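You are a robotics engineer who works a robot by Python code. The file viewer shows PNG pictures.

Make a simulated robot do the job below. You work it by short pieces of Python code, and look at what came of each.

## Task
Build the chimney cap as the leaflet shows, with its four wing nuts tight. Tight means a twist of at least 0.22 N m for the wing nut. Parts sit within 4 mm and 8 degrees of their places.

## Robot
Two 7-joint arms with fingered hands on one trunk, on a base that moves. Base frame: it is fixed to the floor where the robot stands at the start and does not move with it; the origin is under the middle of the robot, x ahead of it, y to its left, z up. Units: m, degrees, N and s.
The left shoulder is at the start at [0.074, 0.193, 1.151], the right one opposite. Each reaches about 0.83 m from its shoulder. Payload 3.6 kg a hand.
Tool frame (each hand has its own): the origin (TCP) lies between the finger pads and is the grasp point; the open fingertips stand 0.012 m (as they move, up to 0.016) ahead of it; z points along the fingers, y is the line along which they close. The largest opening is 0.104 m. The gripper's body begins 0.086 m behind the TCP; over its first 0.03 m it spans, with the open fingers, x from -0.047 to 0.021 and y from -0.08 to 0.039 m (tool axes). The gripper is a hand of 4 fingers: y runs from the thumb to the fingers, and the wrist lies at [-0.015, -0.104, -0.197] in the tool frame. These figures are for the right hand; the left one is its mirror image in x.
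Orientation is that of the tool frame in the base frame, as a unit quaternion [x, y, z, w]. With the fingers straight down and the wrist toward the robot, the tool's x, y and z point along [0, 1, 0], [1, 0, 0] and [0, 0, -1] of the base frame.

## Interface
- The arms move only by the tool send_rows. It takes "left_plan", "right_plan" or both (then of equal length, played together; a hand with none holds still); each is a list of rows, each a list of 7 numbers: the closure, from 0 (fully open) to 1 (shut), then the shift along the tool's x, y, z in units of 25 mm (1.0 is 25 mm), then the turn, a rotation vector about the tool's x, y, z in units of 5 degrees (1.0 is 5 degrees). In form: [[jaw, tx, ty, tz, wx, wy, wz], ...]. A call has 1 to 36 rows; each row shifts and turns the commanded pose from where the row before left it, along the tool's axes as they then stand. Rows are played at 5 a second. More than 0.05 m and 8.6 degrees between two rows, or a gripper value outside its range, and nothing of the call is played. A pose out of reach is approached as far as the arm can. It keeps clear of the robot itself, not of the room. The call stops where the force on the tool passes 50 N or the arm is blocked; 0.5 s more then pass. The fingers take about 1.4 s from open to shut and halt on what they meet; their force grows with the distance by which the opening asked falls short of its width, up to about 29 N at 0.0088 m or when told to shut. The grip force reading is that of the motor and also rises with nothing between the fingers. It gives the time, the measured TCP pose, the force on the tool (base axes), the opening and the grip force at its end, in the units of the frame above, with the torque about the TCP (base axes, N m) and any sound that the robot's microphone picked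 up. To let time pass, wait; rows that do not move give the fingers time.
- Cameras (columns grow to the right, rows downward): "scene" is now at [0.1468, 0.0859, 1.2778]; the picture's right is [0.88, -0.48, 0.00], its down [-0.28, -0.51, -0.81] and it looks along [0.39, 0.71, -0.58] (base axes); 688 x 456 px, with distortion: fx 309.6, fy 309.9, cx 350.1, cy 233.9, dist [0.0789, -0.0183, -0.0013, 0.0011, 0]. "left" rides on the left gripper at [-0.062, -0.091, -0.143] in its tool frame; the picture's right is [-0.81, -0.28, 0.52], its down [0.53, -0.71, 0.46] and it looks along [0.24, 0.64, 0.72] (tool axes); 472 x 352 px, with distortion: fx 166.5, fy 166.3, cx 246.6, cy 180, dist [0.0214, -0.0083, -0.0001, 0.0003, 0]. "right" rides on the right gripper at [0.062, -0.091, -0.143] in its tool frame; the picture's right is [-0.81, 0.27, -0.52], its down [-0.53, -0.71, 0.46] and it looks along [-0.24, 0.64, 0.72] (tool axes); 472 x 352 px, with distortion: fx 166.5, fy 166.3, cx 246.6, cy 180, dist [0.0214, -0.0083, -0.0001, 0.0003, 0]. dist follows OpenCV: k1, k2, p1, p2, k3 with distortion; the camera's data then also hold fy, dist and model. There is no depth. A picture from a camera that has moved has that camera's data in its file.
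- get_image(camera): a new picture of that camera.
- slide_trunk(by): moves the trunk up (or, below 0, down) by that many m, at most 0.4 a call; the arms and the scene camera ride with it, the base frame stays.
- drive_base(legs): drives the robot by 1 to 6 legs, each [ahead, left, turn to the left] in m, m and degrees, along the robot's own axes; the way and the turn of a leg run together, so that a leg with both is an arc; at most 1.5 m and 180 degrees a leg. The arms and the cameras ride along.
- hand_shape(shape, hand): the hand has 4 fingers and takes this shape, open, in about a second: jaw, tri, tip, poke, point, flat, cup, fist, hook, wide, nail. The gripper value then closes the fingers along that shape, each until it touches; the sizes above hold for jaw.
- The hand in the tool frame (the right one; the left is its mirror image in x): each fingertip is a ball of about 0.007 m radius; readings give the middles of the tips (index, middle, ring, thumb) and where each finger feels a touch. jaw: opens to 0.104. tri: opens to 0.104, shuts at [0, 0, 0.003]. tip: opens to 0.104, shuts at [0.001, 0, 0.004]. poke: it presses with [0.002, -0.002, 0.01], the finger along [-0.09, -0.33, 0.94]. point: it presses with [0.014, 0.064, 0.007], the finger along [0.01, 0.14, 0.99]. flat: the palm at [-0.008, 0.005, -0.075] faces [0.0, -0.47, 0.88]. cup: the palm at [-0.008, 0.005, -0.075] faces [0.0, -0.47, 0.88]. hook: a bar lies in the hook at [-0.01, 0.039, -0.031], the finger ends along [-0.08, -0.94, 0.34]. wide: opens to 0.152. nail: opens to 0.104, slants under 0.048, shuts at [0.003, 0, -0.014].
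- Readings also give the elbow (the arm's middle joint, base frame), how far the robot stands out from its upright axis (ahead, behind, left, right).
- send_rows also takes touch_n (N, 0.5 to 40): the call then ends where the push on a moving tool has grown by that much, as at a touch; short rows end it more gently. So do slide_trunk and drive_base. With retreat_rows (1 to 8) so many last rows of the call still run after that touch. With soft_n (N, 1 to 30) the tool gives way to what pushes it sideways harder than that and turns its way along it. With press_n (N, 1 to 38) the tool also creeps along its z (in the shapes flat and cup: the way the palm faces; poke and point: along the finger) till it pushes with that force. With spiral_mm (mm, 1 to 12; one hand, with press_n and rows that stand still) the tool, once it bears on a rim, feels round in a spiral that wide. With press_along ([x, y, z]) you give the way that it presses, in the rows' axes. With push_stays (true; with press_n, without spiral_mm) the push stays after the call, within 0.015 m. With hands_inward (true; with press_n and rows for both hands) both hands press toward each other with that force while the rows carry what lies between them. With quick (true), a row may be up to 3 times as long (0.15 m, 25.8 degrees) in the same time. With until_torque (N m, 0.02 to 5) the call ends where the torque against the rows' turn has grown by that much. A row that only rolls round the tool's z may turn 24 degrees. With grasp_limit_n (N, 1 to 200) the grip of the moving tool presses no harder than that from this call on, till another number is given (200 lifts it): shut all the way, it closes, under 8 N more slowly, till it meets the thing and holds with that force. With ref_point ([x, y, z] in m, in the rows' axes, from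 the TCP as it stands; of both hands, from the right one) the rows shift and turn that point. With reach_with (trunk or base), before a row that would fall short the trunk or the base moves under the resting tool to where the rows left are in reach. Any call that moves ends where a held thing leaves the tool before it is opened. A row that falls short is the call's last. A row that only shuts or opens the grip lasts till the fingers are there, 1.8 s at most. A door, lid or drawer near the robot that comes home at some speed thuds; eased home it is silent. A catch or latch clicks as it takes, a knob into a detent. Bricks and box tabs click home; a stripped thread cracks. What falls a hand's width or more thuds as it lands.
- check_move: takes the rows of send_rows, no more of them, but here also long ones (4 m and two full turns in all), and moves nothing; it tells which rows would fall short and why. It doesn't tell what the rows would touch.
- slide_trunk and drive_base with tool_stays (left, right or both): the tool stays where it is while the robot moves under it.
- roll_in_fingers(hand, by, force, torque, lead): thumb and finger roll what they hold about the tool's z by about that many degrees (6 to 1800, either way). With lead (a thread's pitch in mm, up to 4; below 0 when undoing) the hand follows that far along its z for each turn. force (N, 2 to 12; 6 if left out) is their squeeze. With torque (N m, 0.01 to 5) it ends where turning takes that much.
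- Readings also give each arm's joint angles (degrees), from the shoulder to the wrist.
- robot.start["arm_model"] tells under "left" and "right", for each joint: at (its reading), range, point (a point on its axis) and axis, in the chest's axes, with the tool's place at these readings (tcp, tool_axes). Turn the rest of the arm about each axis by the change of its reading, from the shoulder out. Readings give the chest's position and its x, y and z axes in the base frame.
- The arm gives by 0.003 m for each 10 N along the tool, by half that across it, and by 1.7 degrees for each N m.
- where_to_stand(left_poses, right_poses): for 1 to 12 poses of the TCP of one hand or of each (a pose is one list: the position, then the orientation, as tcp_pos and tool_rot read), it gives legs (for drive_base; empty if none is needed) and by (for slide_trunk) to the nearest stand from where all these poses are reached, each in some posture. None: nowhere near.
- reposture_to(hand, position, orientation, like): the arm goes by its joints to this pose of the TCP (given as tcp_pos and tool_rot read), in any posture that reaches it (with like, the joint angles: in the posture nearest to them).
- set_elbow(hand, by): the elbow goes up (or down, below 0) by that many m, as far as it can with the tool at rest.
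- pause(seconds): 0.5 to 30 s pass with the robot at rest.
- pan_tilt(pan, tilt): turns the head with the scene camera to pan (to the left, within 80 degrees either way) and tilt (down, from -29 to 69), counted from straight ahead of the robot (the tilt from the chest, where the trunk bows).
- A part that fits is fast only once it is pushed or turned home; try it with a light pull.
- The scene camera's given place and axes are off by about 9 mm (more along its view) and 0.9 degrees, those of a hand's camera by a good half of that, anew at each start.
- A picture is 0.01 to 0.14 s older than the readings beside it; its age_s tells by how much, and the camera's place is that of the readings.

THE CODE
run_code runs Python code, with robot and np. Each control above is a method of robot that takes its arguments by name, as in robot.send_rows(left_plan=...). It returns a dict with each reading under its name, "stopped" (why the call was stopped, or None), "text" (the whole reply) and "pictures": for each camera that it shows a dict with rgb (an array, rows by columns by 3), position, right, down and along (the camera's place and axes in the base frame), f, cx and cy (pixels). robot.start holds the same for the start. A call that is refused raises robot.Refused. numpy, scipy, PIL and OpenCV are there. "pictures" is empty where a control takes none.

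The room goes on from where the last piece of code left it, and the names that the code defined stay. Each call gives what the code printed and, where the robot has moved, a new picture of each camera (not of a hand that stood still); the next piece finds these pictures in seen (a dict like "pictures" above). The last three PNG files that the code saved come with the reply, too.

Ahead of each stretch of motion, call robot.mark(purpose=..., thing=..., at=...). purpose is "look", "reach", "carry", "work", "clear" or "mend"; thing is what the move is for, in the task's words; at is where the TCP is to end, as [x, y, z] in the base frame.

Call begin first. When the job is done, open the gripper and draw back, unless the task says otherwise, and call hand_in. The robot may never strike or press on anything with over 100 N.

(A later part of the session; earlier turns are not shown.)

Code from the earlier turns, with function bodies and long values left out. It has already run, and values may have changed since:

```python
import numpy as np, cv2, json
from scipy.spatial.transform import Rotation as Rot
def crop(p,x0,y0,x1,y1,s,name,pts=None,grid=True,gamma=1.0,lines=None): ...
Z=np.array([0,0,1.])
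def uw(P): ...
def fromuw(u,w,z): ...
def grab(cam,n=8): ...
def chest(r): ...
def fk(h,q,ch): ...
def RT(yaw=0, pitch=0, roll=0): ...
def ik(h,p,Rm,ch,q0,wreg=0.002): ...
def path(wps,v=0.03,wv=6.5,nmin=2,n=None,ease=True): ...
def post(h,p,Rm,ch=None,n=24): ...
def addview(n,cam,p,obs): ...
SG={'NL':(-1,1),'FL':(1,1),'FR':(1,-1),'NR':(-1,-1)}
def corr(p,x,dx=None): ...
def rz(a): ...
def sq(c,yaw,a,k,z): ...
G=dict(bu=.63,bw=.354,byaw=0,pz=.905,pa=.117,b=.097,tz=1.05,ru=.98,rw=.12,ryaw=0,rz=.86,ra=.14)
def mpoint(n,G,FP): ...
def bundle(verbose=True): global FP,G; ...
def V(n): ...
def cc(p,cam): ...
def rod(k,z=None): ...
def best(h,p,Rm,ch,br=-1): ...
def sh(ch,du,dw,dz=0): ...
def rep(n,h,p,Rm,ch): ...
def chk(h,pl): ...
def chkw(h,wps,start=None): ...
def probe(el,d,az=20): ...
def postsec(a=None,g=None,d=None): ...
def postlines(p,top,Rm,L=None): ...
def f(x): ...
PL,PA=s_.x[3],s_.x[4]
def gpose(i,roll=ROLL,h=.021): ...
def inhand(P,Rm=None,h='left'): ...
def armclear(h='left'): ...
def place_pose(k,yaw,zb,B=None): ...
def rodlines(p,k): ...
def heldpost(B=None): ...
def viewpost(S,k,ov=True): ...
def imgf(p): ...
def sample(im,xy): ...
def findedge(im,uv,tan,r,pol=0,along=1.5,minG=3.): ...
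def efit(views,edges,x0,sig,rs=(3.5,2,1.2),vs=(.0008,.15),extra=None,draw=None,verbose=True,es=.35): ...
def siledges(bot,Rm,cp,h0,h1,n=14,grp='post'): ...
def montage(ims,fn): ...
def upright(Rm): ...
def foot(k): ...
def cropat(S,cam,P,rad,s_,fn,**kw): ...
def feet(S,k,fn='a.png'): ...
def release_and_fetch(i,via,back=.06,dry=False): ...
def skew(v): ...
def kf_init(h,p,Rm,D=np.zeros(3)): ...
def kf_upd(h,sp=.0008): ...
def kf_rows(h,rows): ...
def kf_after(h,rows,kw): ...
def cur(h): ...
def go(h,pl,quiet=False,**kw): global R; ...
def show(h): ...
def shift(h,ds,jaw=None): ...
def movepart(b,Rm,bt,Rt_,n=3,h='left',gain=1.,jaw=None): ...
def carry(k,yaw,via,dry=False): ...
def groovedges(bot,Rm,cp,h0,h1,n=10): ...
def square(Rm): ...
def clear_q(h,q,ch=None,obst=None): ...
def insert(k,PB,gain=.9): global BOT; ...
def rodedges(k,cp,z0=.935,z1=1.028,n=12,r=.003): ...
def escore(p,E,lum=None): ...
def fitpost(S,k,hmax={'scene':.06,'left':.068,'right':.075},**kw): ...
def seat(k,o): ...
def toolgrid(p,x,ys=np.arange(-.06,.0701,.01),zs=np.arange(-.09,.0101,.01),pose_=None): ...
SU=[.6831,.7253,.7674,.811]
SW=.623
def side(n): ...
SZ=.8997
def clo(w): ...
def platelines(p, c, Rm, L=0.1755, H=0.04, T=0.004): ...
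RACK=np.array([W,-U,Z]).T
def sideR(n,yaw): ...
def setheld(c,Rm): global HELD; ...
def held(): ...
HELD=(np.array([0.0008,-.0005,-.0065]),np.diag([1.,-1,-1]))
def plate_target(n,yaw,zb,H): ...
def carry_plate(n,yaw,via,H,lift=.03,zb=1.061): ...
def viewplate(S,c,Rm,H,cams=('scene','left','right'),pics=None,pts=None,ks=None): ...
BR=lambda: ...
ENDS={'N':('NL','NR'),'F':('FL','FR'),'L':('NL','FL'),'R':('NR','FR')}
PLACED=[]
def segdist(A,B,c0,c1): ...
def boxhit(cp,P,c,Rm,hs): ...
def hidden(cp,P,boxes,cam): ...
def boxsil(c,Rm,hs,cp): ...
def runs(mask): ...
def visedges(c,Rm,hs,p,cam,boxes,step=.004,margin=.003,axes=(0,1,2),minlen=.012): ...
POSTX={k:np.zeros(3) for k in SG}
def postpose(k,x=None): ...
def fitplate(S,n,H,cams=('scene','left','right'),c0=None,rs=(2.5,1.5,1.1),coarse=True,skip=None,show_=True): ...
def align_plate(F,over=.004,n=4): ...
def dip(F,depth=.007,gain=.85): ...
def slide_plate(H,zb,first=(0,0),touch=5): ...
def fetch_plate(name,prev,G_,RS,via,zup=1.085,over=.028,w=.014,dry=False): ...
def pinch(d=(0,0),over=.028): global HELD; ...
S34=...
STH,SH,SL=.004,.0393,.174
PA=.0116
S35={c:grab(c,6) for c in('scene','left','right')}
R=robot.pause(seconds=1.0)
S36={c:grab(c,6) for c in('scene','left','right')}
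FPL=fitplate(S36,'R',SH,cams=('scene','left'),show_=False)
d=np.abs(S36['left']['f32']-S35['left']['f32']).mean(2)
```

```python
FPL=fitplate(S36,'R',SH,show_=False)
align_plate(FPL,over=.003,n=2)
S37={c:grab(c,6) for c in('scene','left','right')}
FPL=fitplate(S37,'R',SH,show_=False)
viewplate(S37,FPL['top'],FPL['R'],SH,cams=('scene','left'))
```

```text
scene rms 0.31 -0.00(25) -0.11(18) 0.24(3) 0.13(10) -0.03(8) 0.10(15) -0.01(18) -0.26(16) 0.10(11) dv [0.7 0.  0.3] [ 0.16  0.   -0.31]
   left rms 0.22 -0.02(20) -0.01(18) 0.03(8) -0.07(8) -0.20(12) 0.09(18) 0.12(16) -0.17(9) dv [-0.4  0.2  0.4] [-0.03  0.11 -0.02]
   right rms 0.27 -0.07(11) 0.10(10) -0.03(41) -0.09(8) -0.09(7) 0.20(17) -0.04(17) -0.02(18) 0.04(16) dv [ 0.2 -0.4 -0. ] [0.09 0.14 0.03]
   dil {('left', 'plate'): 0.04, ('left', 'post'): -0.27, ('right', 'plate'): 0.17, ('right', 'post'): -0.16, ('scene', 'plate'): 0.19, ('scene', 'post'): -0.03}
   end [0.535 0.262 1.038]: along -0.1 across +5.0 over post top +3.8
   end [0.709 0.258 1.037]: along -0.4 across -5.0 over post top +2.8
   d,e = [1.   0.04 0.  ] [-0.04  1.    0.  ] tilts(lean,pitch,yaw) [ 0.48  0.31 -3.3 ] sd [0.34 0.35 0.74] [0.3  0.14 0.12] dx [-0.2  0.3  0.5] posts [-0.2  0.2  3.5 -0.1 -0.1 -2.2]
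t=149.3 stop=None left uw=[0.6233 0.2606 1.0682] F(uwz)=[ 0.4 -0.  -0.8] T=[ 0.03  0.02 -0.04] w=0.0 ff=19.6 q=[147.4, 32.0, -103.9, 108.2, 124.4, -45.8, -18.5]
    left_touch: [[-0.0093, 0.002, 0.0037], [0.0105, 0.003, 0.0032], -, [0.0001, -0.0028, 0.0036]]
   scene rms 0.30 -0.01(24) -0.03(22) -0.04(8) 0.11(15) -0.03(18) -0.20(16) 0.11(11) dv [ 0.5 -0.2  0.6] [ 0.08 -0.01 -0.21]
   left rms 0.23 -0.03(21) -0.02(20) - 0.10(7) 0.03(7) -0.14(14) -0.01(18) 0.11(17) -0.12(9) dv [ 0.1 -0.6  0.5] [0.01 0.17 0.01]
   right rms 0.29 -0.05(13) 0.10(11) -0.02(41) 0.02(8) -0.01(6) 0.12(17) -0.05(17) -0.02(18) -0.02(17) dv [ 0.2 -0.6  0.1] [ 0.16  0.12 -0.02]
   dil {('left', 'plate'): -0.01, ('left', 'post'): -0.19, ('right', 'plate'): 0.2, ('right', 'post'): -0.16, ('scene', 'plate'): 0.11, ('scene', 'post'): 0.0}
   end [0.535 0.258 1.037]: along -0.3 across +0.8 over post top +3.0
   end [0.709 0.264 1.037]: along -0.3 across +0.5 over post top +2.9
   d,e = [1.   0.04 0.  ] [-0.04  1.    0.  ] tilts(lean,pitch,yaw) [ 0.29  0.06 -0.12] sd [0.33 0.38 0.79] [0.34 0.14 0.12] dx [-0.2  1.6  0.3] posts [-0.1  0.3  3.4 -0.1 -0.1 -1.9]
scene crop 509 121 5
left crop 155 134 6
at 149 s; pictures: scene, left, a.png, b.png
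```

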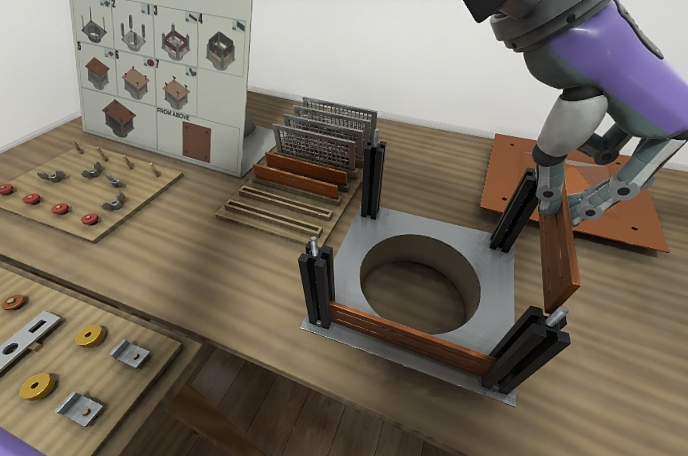

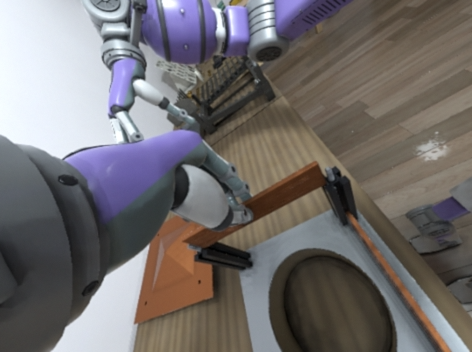

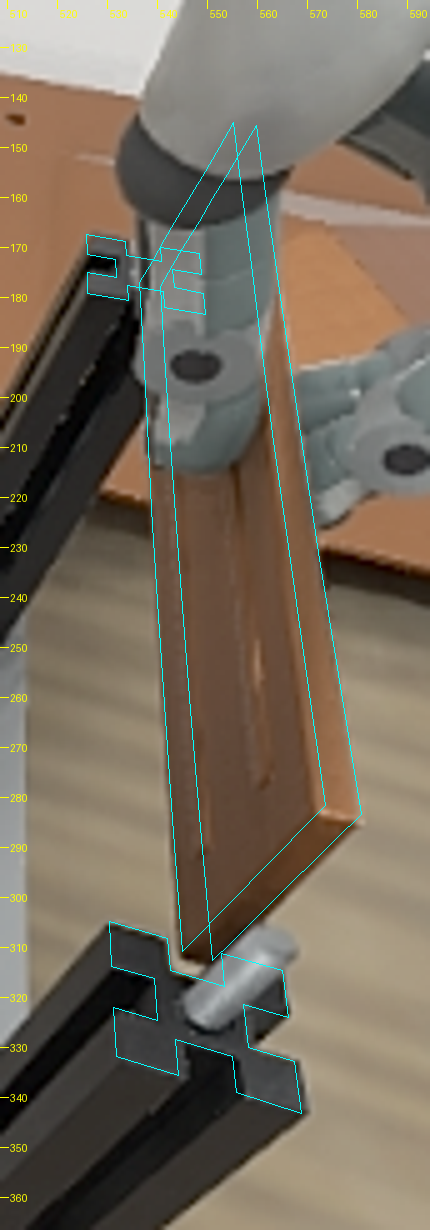

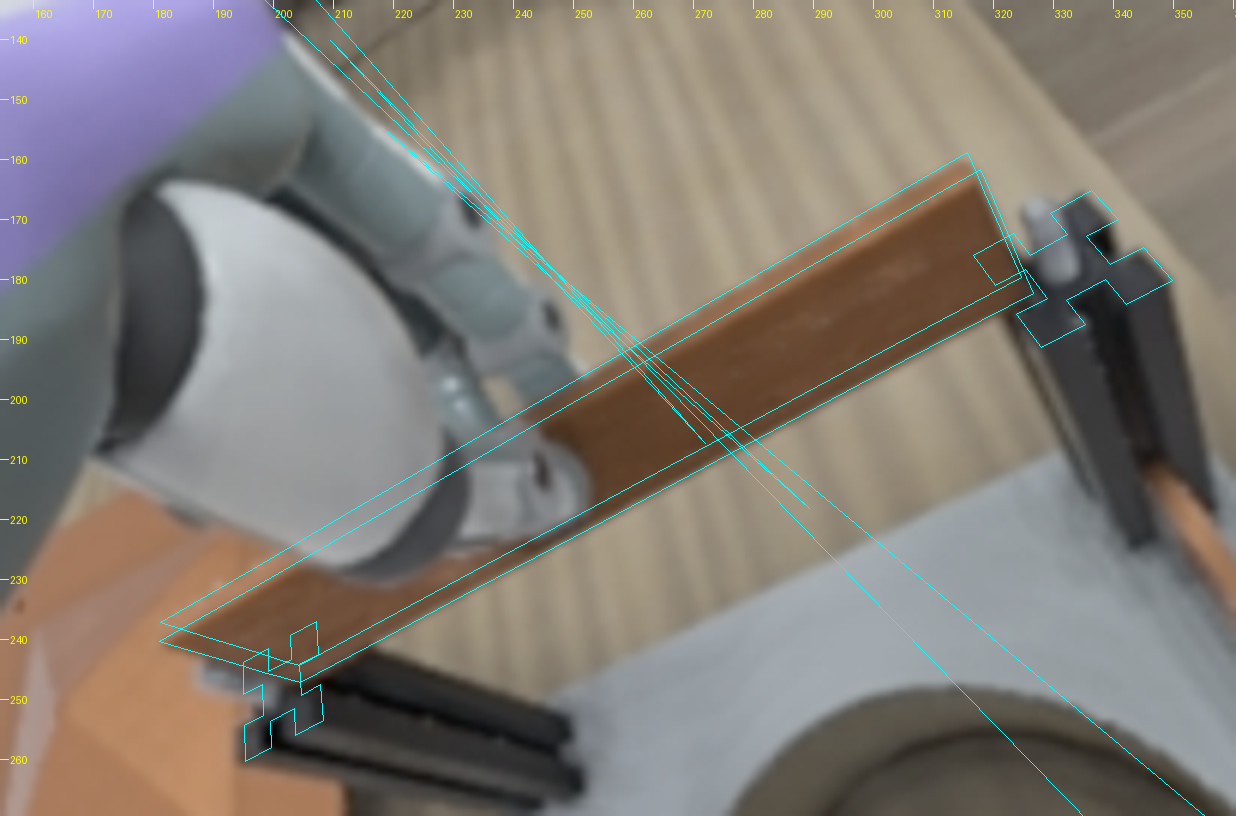

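```python
def dip_and_slide(F,n,H,zb,name,cams=('scene','left','right'),gain=.6):
    global FPL,SLAST
    robot.mark(purpose='work',thing=name,at=(cur('left')[0]-Z*(F['bot'][2]-zb)).tolist())
    dip(F,gain=gain)
    stopped=R['stopped']
    SLAST={c:grab(c,5) for c in('scene','left','right')}
    F2=fitplate(SLAST,n,H,cams=cams,coarse=False,show_=False,rs=(3,2,1.2))
    pit=Rot.from_matrix(F2['Rt'].T@F2['R']).as_rotvec(degrees=True)[1];over=F2['bot'][2]-G['pz']-PL
    if stopped or abs(pit)>1.0 or over>-.004:
        print('NOT IN',pit,over);FPL=F2;viewplate(SLAST,F2['top'],F2['R'],H,ks=ENDS[n]);return False
    slide_plate(H,zb)
    SLAST={c:grab(c,4) for c in('scene','left','right')}
    viewplate(SLAST,side(n)+Z*(zb+H),F['Rt'],H,ks=ENDS[n],cams=('left','right'));return True
dip_and_slide(FPL,'R',SH,G['pz'],'strip 2')
```

```text
t=151.0 stop=None left uw=[0.6204 0.2611 1.0585] F(uwz)=[-0.5  0.5 -0.8] T=[ 0.03 -0.04 -0.02] w=0.0 ff=20.3 q=[146.4, 32.3, -104.5, 109.3, 122.9, -44.2, -18.0]
    left_touch: [[-0.0092, 0.0015, 0.0036], [0.0097, 0.0025, 0.0031], -, [-0.0003, -0.0029, 0.0036]]
   scene rms 0.35 -0.03(21) 0.08(23) 0.22(5) 0.07(15) -0.07(18) -0.47(13) 0.09(8) dv [-0.3  0.3  0.9] [-0.04 -0.03 -0.12]
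   left rms 0.17 -0.04(18) -0.01(20) - -0.20(6) -0.06(6) -0.05(12) 0.06(18) 0.11(18) -0.13(7) dv [-0.6  0.1  0.5] [-0.02  0.01 -0.06]
   right rms 0.30 -0.01(13) 0.08(9) -0.04(40) 0.17(6) 0.02(6) 0.09(15) -0.14(17) -0.06(18) 0.07(15) dv [ 0.5 -1.  -0.3] [0.09 0.11 0.07]
   dil {('left', 'plate'): -0.57, ('left', 'post'): -0.16, ('right', 'plate'): 0.43, ('right', 'post'): -0.13, ('scene', 'plate'): -0.75, ('scene', 'post'): 0.14}
   end [0.534 0.258 1.027]: along -1.5 across +1.7 over post top -7.1
   end [0.707 0.265 1.027]: along -1.5 across +1.4 over post top -6.7
   d,e = [1.   0.04 0.  ] [-0.04  1.    0.  ] tilts(lean,pitch,yaw) [ 2.19 -0.12 -0.1 ] sd [0.37 0.41 0.8 ] [0.58 0.15 0.13] dx [ 1.6 -1.3 -0.2] posts [-0.1  0.   3.9 -0.1 -0.  -2. ]
t=156.4 stop=stopped in row 12 (left hand): the force on the tool changed by as much as was asked; the commanded pose now lies on the row's line, as far along as the tool got left uw=[0.6213 0.2611 0.9487] F(uwz)=[ 0.4 -0.3  0.2] T=[-0.01  0.    0.  ] w=0.0 ff=19.6 q=[136.8, 30.7, -113.9, 112.1, 109.4, -31.4, -15.8]
    left_touch: [[-0.0082, 0.0033, 0.0035], [0.0056, 0.0026, 0.003], -, [-0.0003, -0.0028, 0.0022]]
   elbow [0.542 0.639 1.229] wrist [0.629 0.378 1.14 ] axis-to-rod {'NL': 0.138, 'FL': 0.138, 'FR': 0.167, 'NR': 0.18}
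   lower edge over its seat mm 2.3
left crop 155 136 6
right crop 56 166 8
at 156 s; pictures: scene, left, a.png, b.png
```

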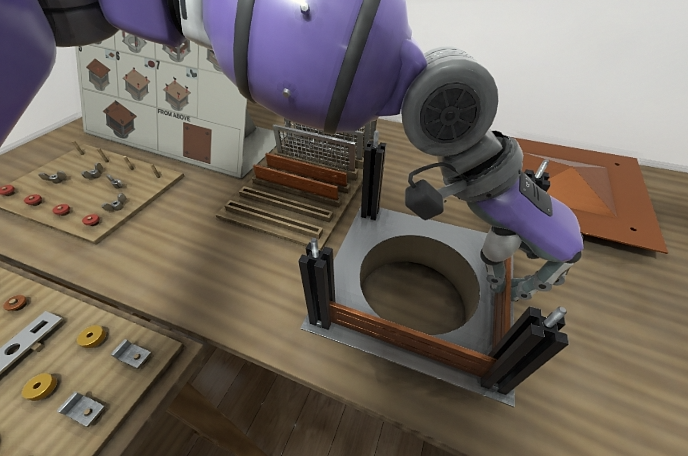

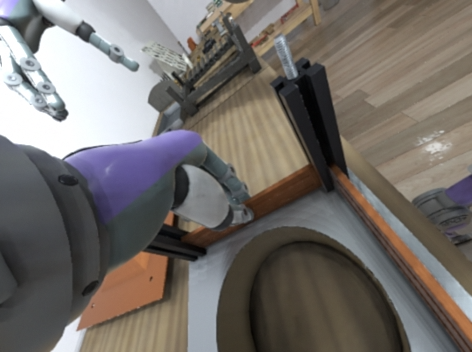

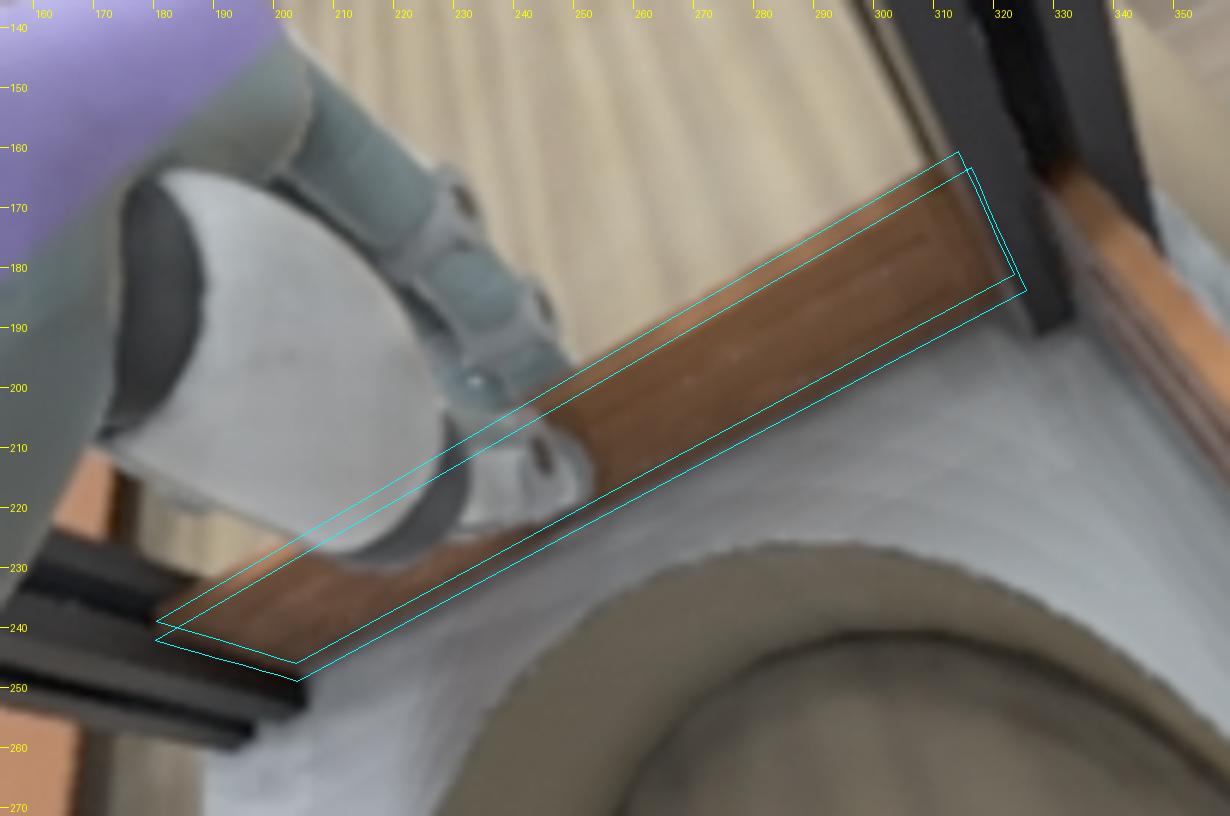

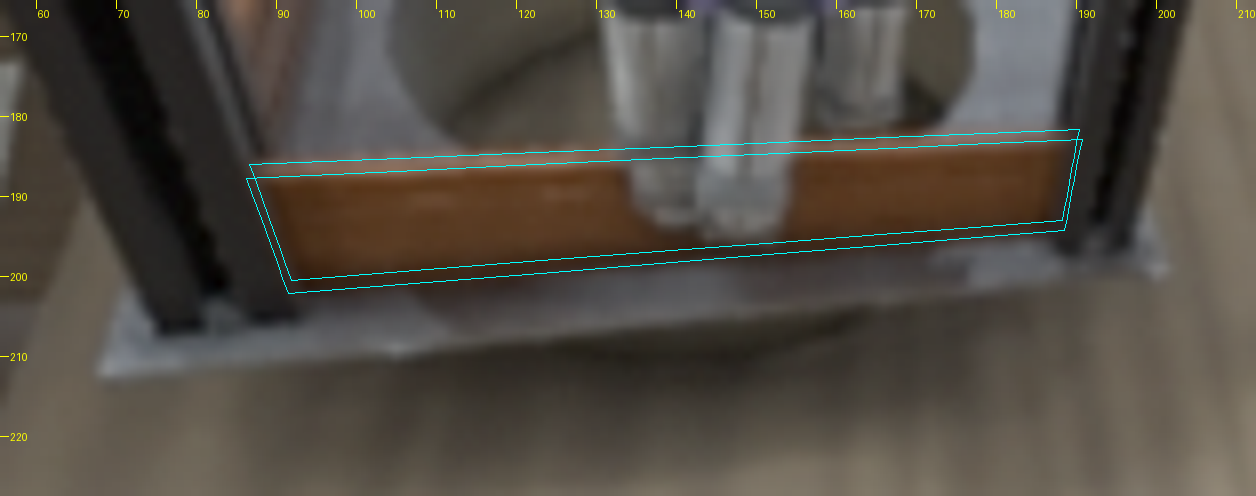

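```python
PLACED.append((side('R')+Z*(G['pz']+SH/2),FPL['Rt'],np.array([SL/2,STH/2+.001,SH/2])))
def simq(pl,h='left',every=3,q=None):
    q=np.array(q if q is not None else R[h+'_joint angles']);ch=chest(R)
    for i,a in enumerate(pl[1:]):
        q,e1,e2=ik(h,a[0],a[1],ch,q)
        if i%every==0 or i==len(pl)-2: print(i,uw(a[0]).round(2),q.round(),uw(fk(h,q,ch)[2][3]).round(2),round(e1,1),min(clear_q(h,q).values()))
    return q
RS=RT(0,4);GS=fromuw(SU[2]+.0005,SW,SZ-.009+.0035)
p0,R0_,_=cur('left');up=p0*[1,1,0]+Z*1.085
via=[(fromuw(.65,.45,1.10),RT(-60)),(fromuw(.74,.60,1.04),RT(-12,3))]
pl=path([(p0,R0_,1),(p0+Z*.04,R0_,1),(up,R0_,1)]+[(a,b,1) for a,b in via]+[(GS+Z*.068,RS,1),(GS,RS,1)],v=.036,wv=7)
simq(pl);post('left',GS,RS,chest(R))
```

```text
0 [0.62 0.26 0.96] [ 139.   31. -113.  113.  111.  -33.  -15.] [0.54 0.64 1.24] 0.0 0.148
3 [0.62 0.26 1.07] [ 147.   32. -103.  109.  123.  -46.  -17.] [0.52 0.65 1.28] 0.0 0.228
6 [0.63 0.32 1.1 ] [ 154.   42. -106.  114.  121.  -49.   -9.] [0.48 0.69 1.29] 0.0 0.247
9 [0.65 0.45 1.1 ] [ 159.   60. -111.  115.  118.  -58.   -8.] [0.42 0.76 1.26] 0.0 0.276
12 [0.68 0.53 1.09] [ 161.   68. -116.  114.  105.  -58.    5.] [0.38 0.78 1.24] 0.0 0.278
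15 [0.73 0.59 1.05] [ 159.   70. -121.  110.   89.  -55.   24.] [0.38 0.79 1.23] 0.0 0.277
18 [0.77 0.62 0.97] [ 150.   67. -126.  107.   69.  -48.   48.] [0.4  0.78 1.21] 0.0 0.225
21 [0.77 0.62 0.89] [ 139.   65. -128.  105.   55.  -40.   61.] [0.42 0.78 1.19] 0.0 0.196
[ 55.  21.   9. 105.  22. -92.  -2.] elbow [0.42 0.62 0.91]
[ 54.  32.  -1. 105.  30. -87.   9.] elbow [0.41 0.67 0.93]
[ 56.  43. -11. 105.  37. -80.  20.] elbow [0.4  0.72 0.96]
[ 61.  54. -25. 105.  44. -72.  29.] elbow [0.39 0.75 1.01]
[ 74.  64. -46. 105.  49. -63.  38.] elbow [0.4  0.78 1.06]
[100.  69. -79. 105.  52. -54.  48.] elbow [0.4  0.79 1.11]
[ 131.   67. -118.  105.   55.  -44.   57.] elbow [0.41 0.78 1.17]
[ 150.   60. -145.  105.   54.  -34.   69.] elbow [0.43 0.77 1.22]
[ 145.  -15.  137.  105.  -54.  -48. -110.] elbow [0.55 0.44 1.27]
[ 136.  -23.  125.  105.  -51.  -58. -101.] elbow [0.56 0.4  1.23]
[ 76. -19.  49. 105. -18. -94. -50.] elbow [0.5  0.42 0.96]
[ 68. -11.  37. 105.  -8. -97. -38.] elbow [0.48 0.46 0.93]
[ 62.  -1.  27. 105.   2. -97. -26.] elbow [0.46 0.51 0.91]
[ 58.   9.  18. 105.  12. -96. -14.] elbow [0.44 0.56 0.9 ]
[  54.   32.   -1.  105. -150.   87. -171.] elbow [0.41 0.67 0.93]
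[  56.   43.  -11.  105. -143.   80. -160.] elbow [0.4  0.72 0.96]
[  61.   54.  -25.  105. -136.   72. -151.] elbow [0.39 0.75 1.01]
[  74.   64.  -46.  105. -131.   63. -142.] elbow [0.4  0.78 1.06]
[ 100.   69.  -79.  105. -128.   54. -132.] elbow [0.4  0.79 1.11]
[ 131.   67. -118.  105. -125.   44. -123.] elbow [0.41 0.78 1.17]
[ 150.   60. -145.  105. -126.   34. -111.] elbow [0.43 0.77 1.22]
[145. -15. 137. 105. 126.  48.  70.] elbow [0.55 0.44 1.27]
[136. -23. 125. 105. 129.  58.  79.] elbow [0.56 0.4  1.23]
[ 76. -19.  49. 105. 162.  94. 130.] elbow [0.5  0.42 0.96]
[-49. 113.  62. 105.  55. -44.  57.] elbow [0.41 0.78 1.17]
[-30. 120.  35. 105.  54. -34.  69.] elbow [0.43 0.77 1.22]
[-21. 131.  18. 105.  49. -24.  85.] elbow [0.45 0.73 1.27]
[-17. 142.   6. 105.  30. -16. 113.] elbow [0.47 0.69 1.3 ]
[ -49.  113.   62.  105. -125.   44. -123.] elbow [0.41 0.78 1.17]
[ -30.  120.   35.  105. -126.   34. -111.] elbow [0.43 0.77 1.22]
[ -21.  131.   18.  105. -131.   24.  -95.] elbow [0.45 0.73 1.27]
[ -17.  142.    6.  105. -150.   16.  -67.] elbow [0.47 0.69 1.3 ]
at 156 s; pictures: none, as the robot has not moved
```

```python
RS=RT(0,3);GS=fromuw(SU[2]+.0003,SW,SZ-.0095+.0035)
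S38=fetch_plate('strip 3','strip 2',GS,RS,via,w=.013)
if S38:
    pp=cc(S38['left'],'left')
    crop(S38['left'],160,110,400,300,5,'a.png',gamma=.7,lines=sum([platelines(pp,fromuw(u,SW,SZ),RACK,L=SL,H=.028,T=STH) for u in SU[2:4]],[]))
```

```text
22
   CHECK: every row is in reach
t=162.5 stop=None left uw=[0.7699 0.6245 0.92  ] F(uwz)=[ 0.1  0.3 -0.1] T=[ 0.02 -0.04 -0.02] w=0.0146 ff=0.0 q=[129.8, 67.9, -112.3, 104.4, 60.2, -47.5, 51.1]
   elbow [0.412 0.783 1.176] wrist [0.655 0.639 1.113] axis-to-rod {'NL': 0.243, 'FL': 0.202, 'FR': 0.385, 'NR': 0.376}
[[-0.0091, 0.0127, 0.0037], [0.0074, 0.0141, 0.0042], [0.0247, -0.0071, -0.0559], [-0.0011, -0.0149, 0.0031]] err [ 2.2  1.5 -1.7]
at 163 s; pictures: scene, left, a.png
```

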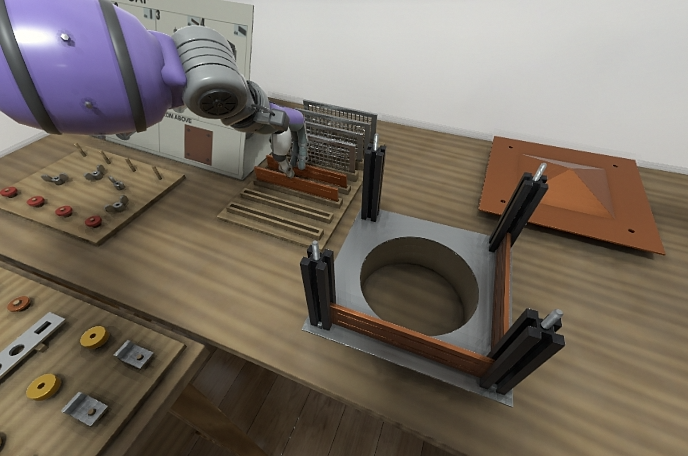

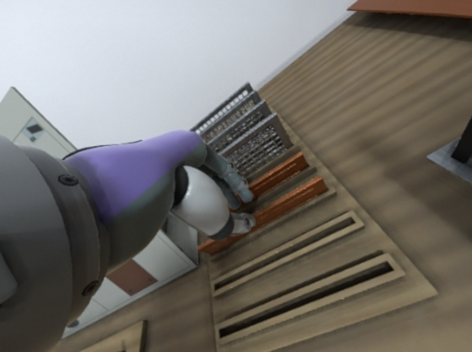

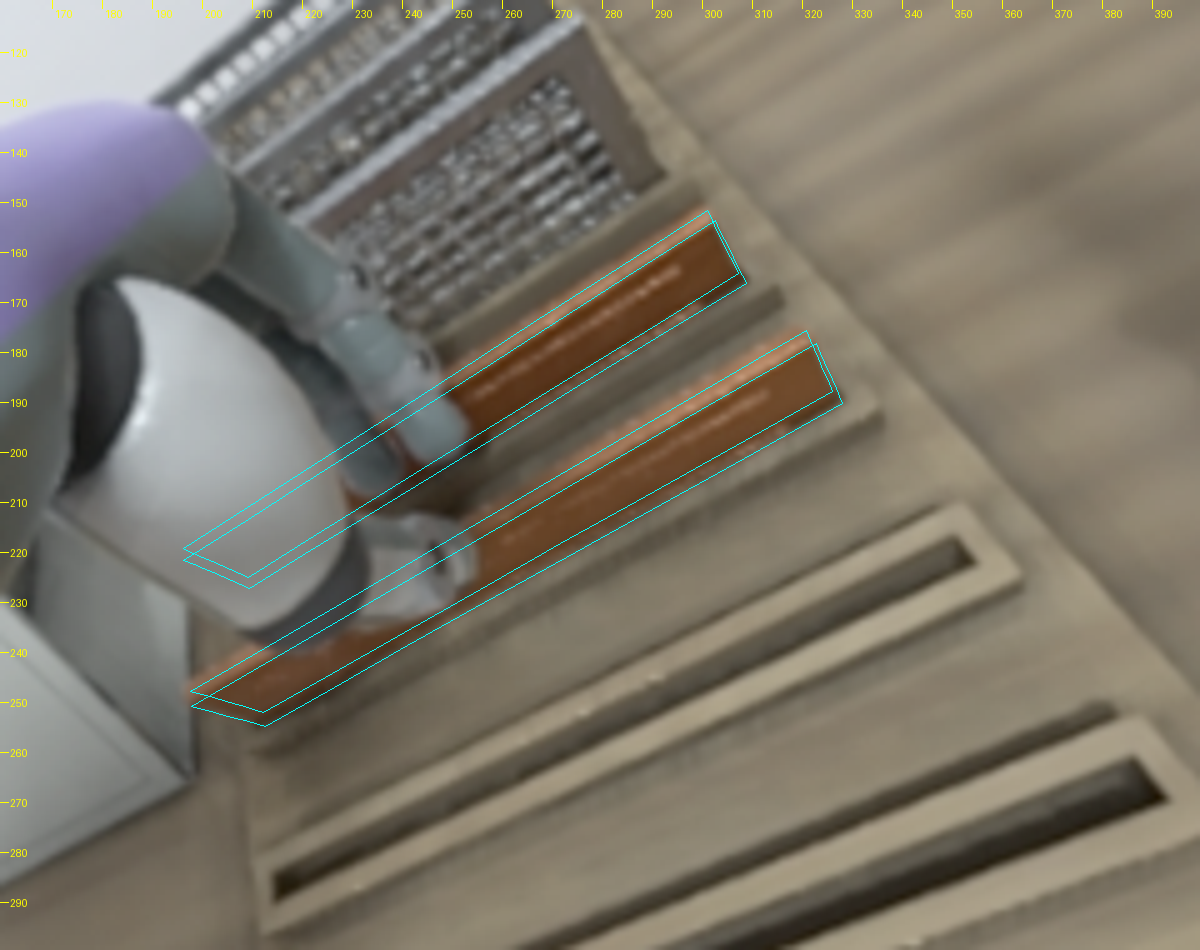

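```python
if pinch((-.001,-.0005),over=.027):
    pl=carry_plate('F',0,[(fromuw(.755,.615,1.02),RT(0,1)),(fromuw(.73,.55,1.105),RT(1)),(fromuw(.715,.43,1.11),RT(2))],SH)
    if pl:
        simq(pl,every=5)
        robot.mark(purpose='carry',thing='strip 3',at=pl[-1][0].tolist())
        go('left',pl);armclear()
        S39={c:grab(c,6) for c in('scene','left','right')}
        FPL=fitplate(S39,'F',SH)
```

```text
t=164.0 stop=None left uw=[0.7687 0.6242 0.8954] F(uwz)=[ 0.9 -1.   0.1] T=[ 0.01 -0.01 -0.01] w=0.0146 ff=0.2 q=[126.1, 67.3, -112.5, 103.8, 56.2, -45.0, 54.1]
t=165.1 stop=None left uw=[0.7687 0.6241 0.8952] F(uwz)=[ 0.2  0.3 -0.9] T=[-0.05 -0.02  0.01] w=0.004 ff=19.9 q=[126.1, 67.3, -112.6, 103.8, 56.1, -44.9, 54.1]
    left_mean force: [0.27, 0.01, 0.2]
    left_touch: [[-0.0079, 0.0015, 0.0046], [0.0077, 0.0009, 0.0029], -, [-0.0001, -0.0052, 0.002]]
19
   CHECK: every row is in reach
0 [0.77 0.62 0.9 ] [ 127.   68. -112.  104.   57.  -46.   54.] [0.41 0.78 1.17] 0.0 0.197
5 [0.76 0.62 0.97] [ 135.   69. -109.  106.   66.  -54.   47.] [0.4  0.79 1.19] 0.0 0.219
10 [0.73 0.55 1.1 ] [ 150.   61. -101.  110.   80.  -76.   52.] [0.42 0.76 1.24] 0.0 0.276
15 [0.71 0.38 1.11] [149.  36. -99. 111.  80. -82.  79.] [0.5  0.66 1.29] 0.0 0.255
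17 [0.71 0.36 1.09] [ 148.   32. -100.  110.   78.  -81.   82.] [0.52 0.64 1.29] 0.0 0.244
t=169.2 stop=None left uw=[0.7152 0.3555 1.0931] F(uwz)=[-0.   0.2 -1. ] T=[-0.01  0.01 -0.04] w=0.003 ff=20.1 q=[148.4, 31.6, -98.5, 109.7, 78.9, -82.1, 82.1]
    left_touch: [[-0.0076, 0.0016, 0.0032], [0.0103, 0.0011, 0.003], -, [0.0009, -0.0041, 0.0019]]
   elbow [0.517 0.641 1.285] wrist [0.608 0.367 1.29 ] axis-to-rod {'NL': 0.241, 'FL': 0.265, 'FR': 0.279, 'NR': 0.273}
   scene rms 0.19 0.02(41) -0.05(16) -0.01(17) -0.01(8) 0.12(8) 0.00(18) 0.03(18) 0.04(16) -0.05(16) dv [-0.3  0.2  0.1] [ 0.05 -0.02 -0.  ]
   left rms 0.21 -0.04(21) 0.48(2) 0.17(18) -0.34(4) 0.66(3) -0.17(6) -0.06(14) -0.01(16) -0.05(16) -0.00(18) dv [-3.  -0.3  0.2] [-0.09  0.24 -0.27]
   right rms 0.47 -0.43(27) -0.22(15) 2.08(1) 0.02(17) -0.04(18) -0.03(18) 0.01(14) dv [0.1 0.4 0.2] [-0.08  0.09  0.01]
   dil {('left', 'plate'): -1.38, ('left', 'post'): -0.09, ('right', 'plate'): 0.51, ('right', 'post'): -0.17, ('scene', 'plate'): 0.19, ('scene', 'post'): 0.12}
   end [0.715 0.27  1.058]: along -1.0 across +1.9 over post top +24.1
   end [0.704 0.444 1.062]: along -1.1 across +6.0 over post top +27.9
   d,e = [-0.04  1.   -0.  ] [-1.   -0.04  0.  ] tilts(lean,pitch,yaw) [ 0.28 -1.25  1.34] sd [0.46 0.56 1.06] [1.02 0.2  0.31] dx [ 0.2  5.3 -0.3] posts [ 0.   0.2  3.3 -0.1 -0.5  1.4]
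scene crop 351 76 5
left crop 152 140 6
right crop 164 66 12
at 169 s; pictures: scene, left, a.png, b.png, c.png
```

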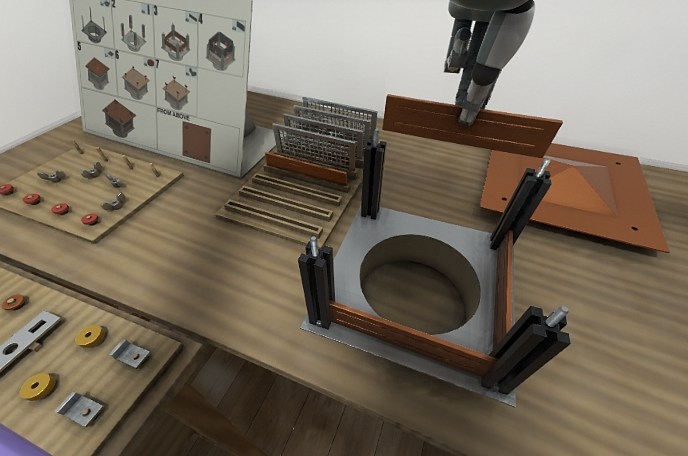

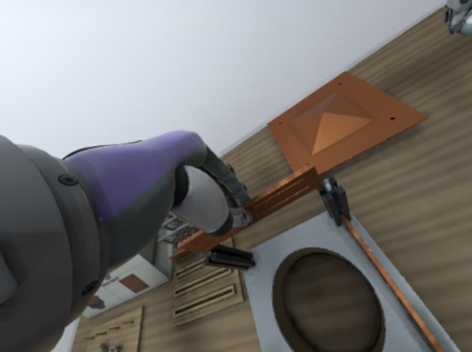

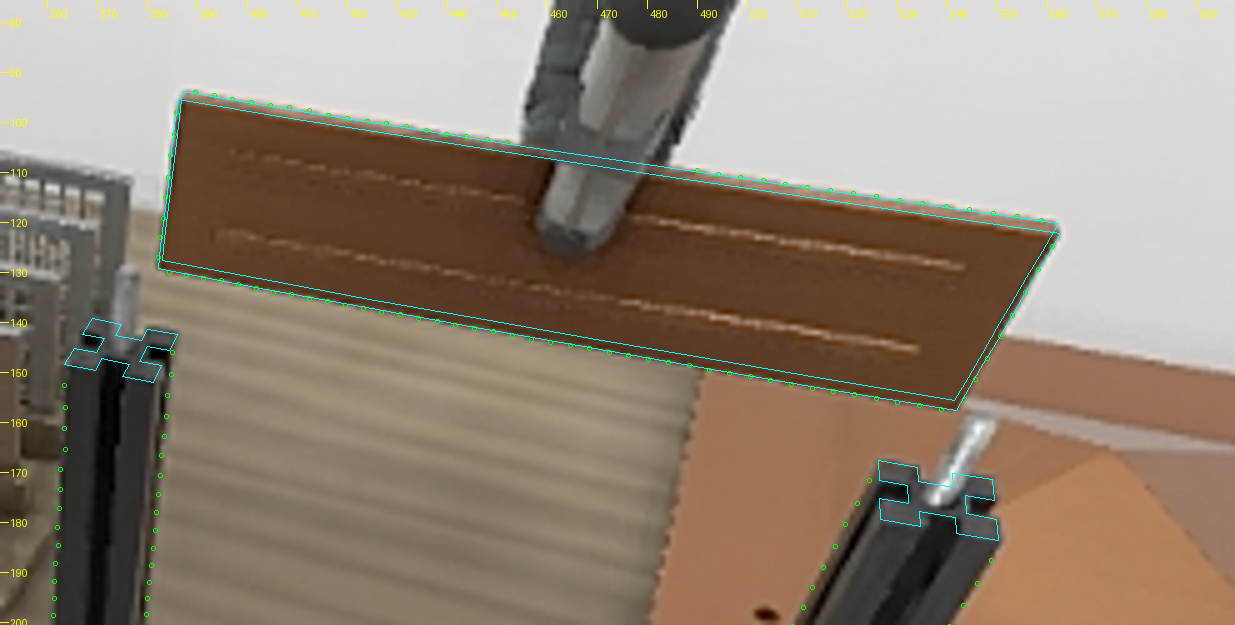

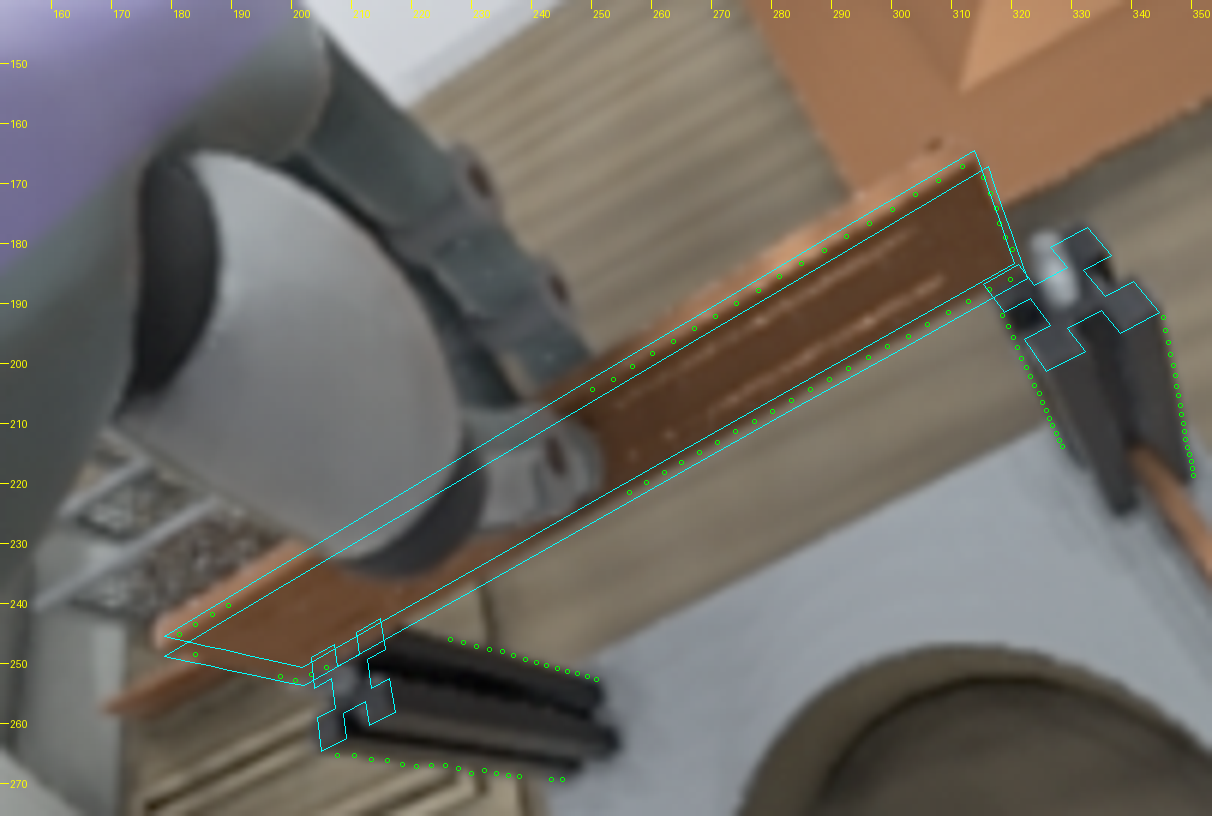

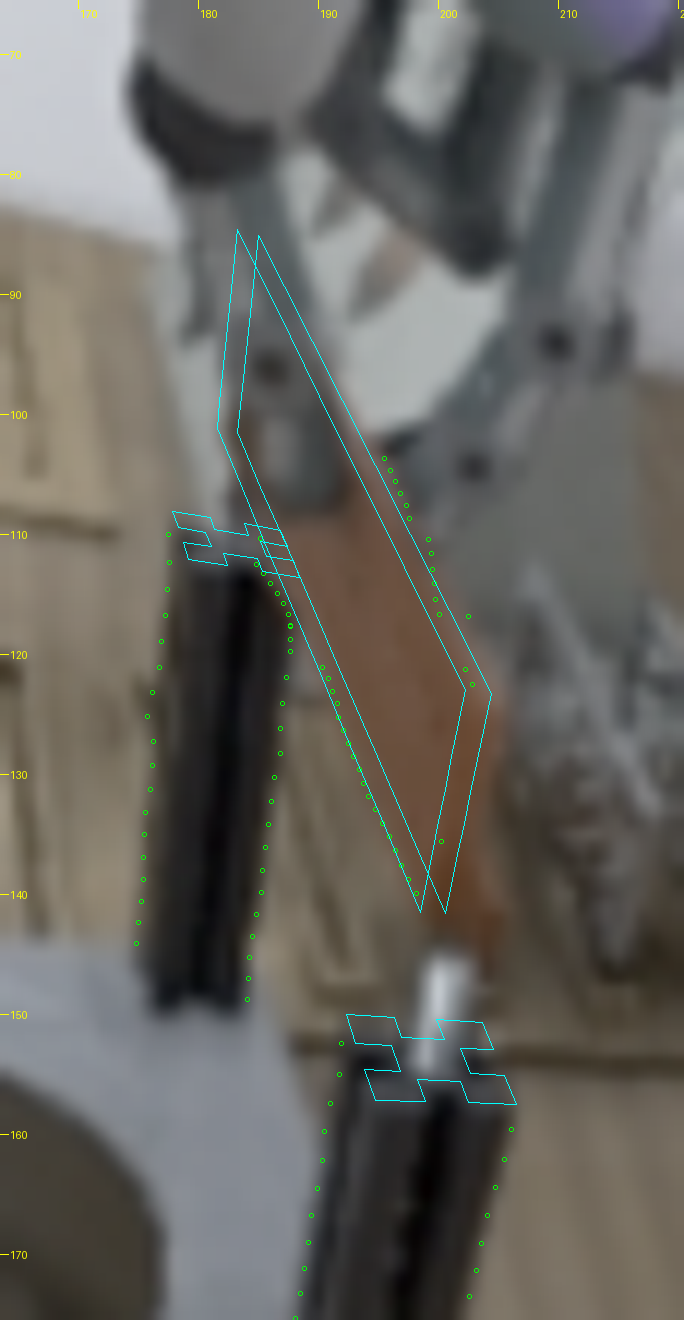

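```python
_boxsil=boxsil
def boxsil(c,Rm,hs,cp):
    E=_boxsil(c,Rm,hs,cp)
    if hs[0]>.05:
        o=Rm.T@(cp-c)
        if o[2]>hs[2] and abs(o[1])>hs[1]:
            s=np.sign(o[1]);P0=np.array([-hs[0],s*hs[1],hs[2]]);P1=P0*[-1,1,1]
            v=(o-P0*[0,1,1])*[0,1,1];ang=2*hs[1]*abs(v[2])/np.linalg.norm(v)/np.linalg.norm(o)
            if ang*FCUR[0]>1.8:
                nrm=np.cross(P1-P0,o-P0);nrm/=np.linalg.norm(nrm);E.append((P0,P1,nrm*np.sign(-nrm[2])*1.0001,0))
    return E
FCUR=[166.]
_visedges=visedges
def visedges(c,Rm,hs,p,cam,boxes,**kw):
    FCUR[0]=p['f']*(1.15 if cam=='left' else 1.);return _visedges(c,Rm,hs,p,cam,boxes,**kw)
import inspect
def fitplate(S,n,H,cams=('scene','left','right'),c0=None,rs=(2.,1.4,1.),coarse=True,skip=None,show_=True,wts={'scene':1,'left':1,'right':.5}):
    c0,R0_=c0 or held();hs=np.array([SL/2,STH/2,H/2]);ks=ENDS[n];ps={c:cc(S[c],c) for c in cams}
    ph=np.array([PA,PA,PL/2]);pb={k:(*postpose(k),ph+.001) for k in SG}
    def pm(x):
        Rm=R0_@Rot.from_rotvec(x[3:6]).as_matrix();return c0+R0_@x[:3]-Rm[:,2]*H/2,Rm
    x0=np.zeros(12)
    def mk():
        c,Rm=pm(x0)
        PE={v:visedges(c,Rm,hs,ps[v],v,list(pb.values())+PLACED) for v in cams}
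        if skip: PE={v:[e for i,e in enumerate(PE[v]) if (v,i) not in skip] for v in cams}
        return PE,{v:{k:visedges(*postpose(k),ph,ps[v],v,[pb[j] for j in SG if j!=k]+PLACED+[(c,Rm,hs+.002)],step=.006,margin=.005,axes=(2,)) for k in ks} for v in cams}
    PE,QE=mk()
    def pedges(x,v):
        c,Rm=pm(x);o=[]
        for a,b,m,ins in PE[v]:
            cr=np.linalg.norm(ins)>1.00005;o.append((c+Rm@a,c+Rm@b,m,Rm@ins,1 if cr else 0,None if cr else 'plate'))
        return o
    if coarse:
        sc=lambda x:sum(wts[v]*escore(ps[v],pedges(x,v)) for v in cams if PE[v])-.5*np.sum((x[:6]/np.array([.002,.002,.002,.06,.02,.04]))**2)*25
        for it in range(2):
            for idx,g in(((1,5),(np.arange(-.004,.0041,.001),np.radians(np.arange(-3,3.1,.5)))),((0,2),(np.arange(-.004,.0041,.001),np.arange(-.003,.0031,.001))),((1,3),(np.arange(-.004,.0041,.001),np.radians(np.arange(-6,6.1,1.5)))),((2,4),(np.arange(-.003,.0031,.001),np.radians(np.arange(-1.5,1.6,.5))))):
                bb=(-1e9,None)
                for a in g[0]:
                    for b in g[1]:
                        x=x0.copy();x[idx[0]]=a;x[idx[1]]=b;s=sc(x)
                        if s>bb[0]: bb=(s,x)
                x0=bb[1]
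        PE,QE=mk()
    def edges(x,v,cp):
        E=pedges(x,v)
        for i,k in enumerate(ks):
            c,Rm=postpose(k,POSTX[k]+x[6+3*i:9+3*i]);E+=[(c+Rm@a,c+Rm@b,m,Rm@ins,0,'post') for a,b,m,ins in QE[v][k]]
        return E
    sig=[.003]*3+[.08,.03,.03]+[.0004,.0004,.025]*2
    x,sd,VV,pts=efit(ps,edges,x0,sig,rs=rs)
    c,Rm=pm(x);top=c+Rm[:,2]*H/2
    a,b=[postpose(k,POSTX[k]+x[6+3*i:9+3*i]) for i,k in enumerate(ks)]
    d=(b[0]-a[0])/np.linalg.norm(b[0]-a[0])
    gro=lambda q,dv:q[0]+max([s*q[1][:,i] for i in(0,1) for s in(1,-1)],key=lambda t:t@dv)*.009
    A,B=gro(a,d),gro(b,-d);mid=(A+B)/2;d=(B-A)/np.linalg.norm(B-A);d*=np.sign(d@Rm[:,0]);e=np.cross(Z,d)
    for s in(-1,1):
        P=c+Rm@np.array([s*SL/2,0,-H/2]);print(f"   end {uw(P).round(3)}: along {(P-mid)@d*1000-s*SL/2*1000:+.1f} across {(P-mid)@e*1000:+.1f} over post top {(P[2]-G['pz']-PL)*1000:+.1f}")
    Rt_=np.array([d,e,Z]).T
    print('   d,e =',uw(d).round(2),uw(e).round(2),'tilts(lean,pitch,yaw)',Rot.from_matrix(Rt_.T@Rm).as_rotvec(degrees=True).round(2),'sd',(sd[:3]*1000).round(2),np.degrees(sd[3:6]).round(2),'dx',(x[:3]*1000).round(1),'posts',(x[6:]*np.array([1e3,1e3,57.3]*2)).round(1))
    if show_: viewplate(S,top,Rm,H,cams,VV,pts,ks)
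    return dict(top=top,R=Rm,bot=c-Rm[:,2]*H/2,mid=mid*[1,1,0],Rt=Rt_)
FPL=fitplate(S39,'F',SH)
```

```text
scene rms 0.15 -0.00(41) 0.02(17) 0.00(17) -0.01(8) -0.11(8) 0.01(18) -0.00(18) 0.11(15) -0.01(16) dv [-0.4 -0.3 -0.2] [-0.04  0.04 -0.22]
   left rms 0.27 -0.01(21) 0.35(3) -0.29(18) 0.00(4) 0.20(8) 0.28(7) 0.23(18) -0.16(5) -0.00(14) -0.00(16) -0.14(16) -0.07(18) dv [-0.2 -0.1  1.1] [-0.12 -0.1  -0.14]
   right rms 0.35 -0.35(28) 0.06(15) 0.03(6) 0.01(16) -0.12(18) 0.00(18) 0.02(14) dv [ 0.1 -0.  -0. ] [0.07 0.13 0.09]
   dil {('left', 'plate'): 1.09, ('left', 'post'): -0.08, ('right', 'plate'): 0.96, ('right', 'post'): -0.19, ('scene', 'plate'): 0.54, ('scene', 'post'): 0.14}
   end [0.717 0.271 1.058]: along -0.8 across -0.6 over post top +24.1
   end [0.707 0.444 1.06 ]: along -0.8 across +3.4 over post top +26.5
   d,e = [-0.03  1.   -0.  ] [-1.   -0.03  0.  ] tilts(lean,pitch,yaw) [-1.23 -0.81  1.33] sd [0.44 0.45 0.81] [0.36 0.2  0.22] dx [ 0.7  3.6 -1.1] posts [ 0.1  0.2  3.5 -0.3 -0.6  1.2]
scene crop 352 77 5
left crop 152 139 6
right crop 166 68 12
at 169 s; pictures: a.png, b.png, c.png
```

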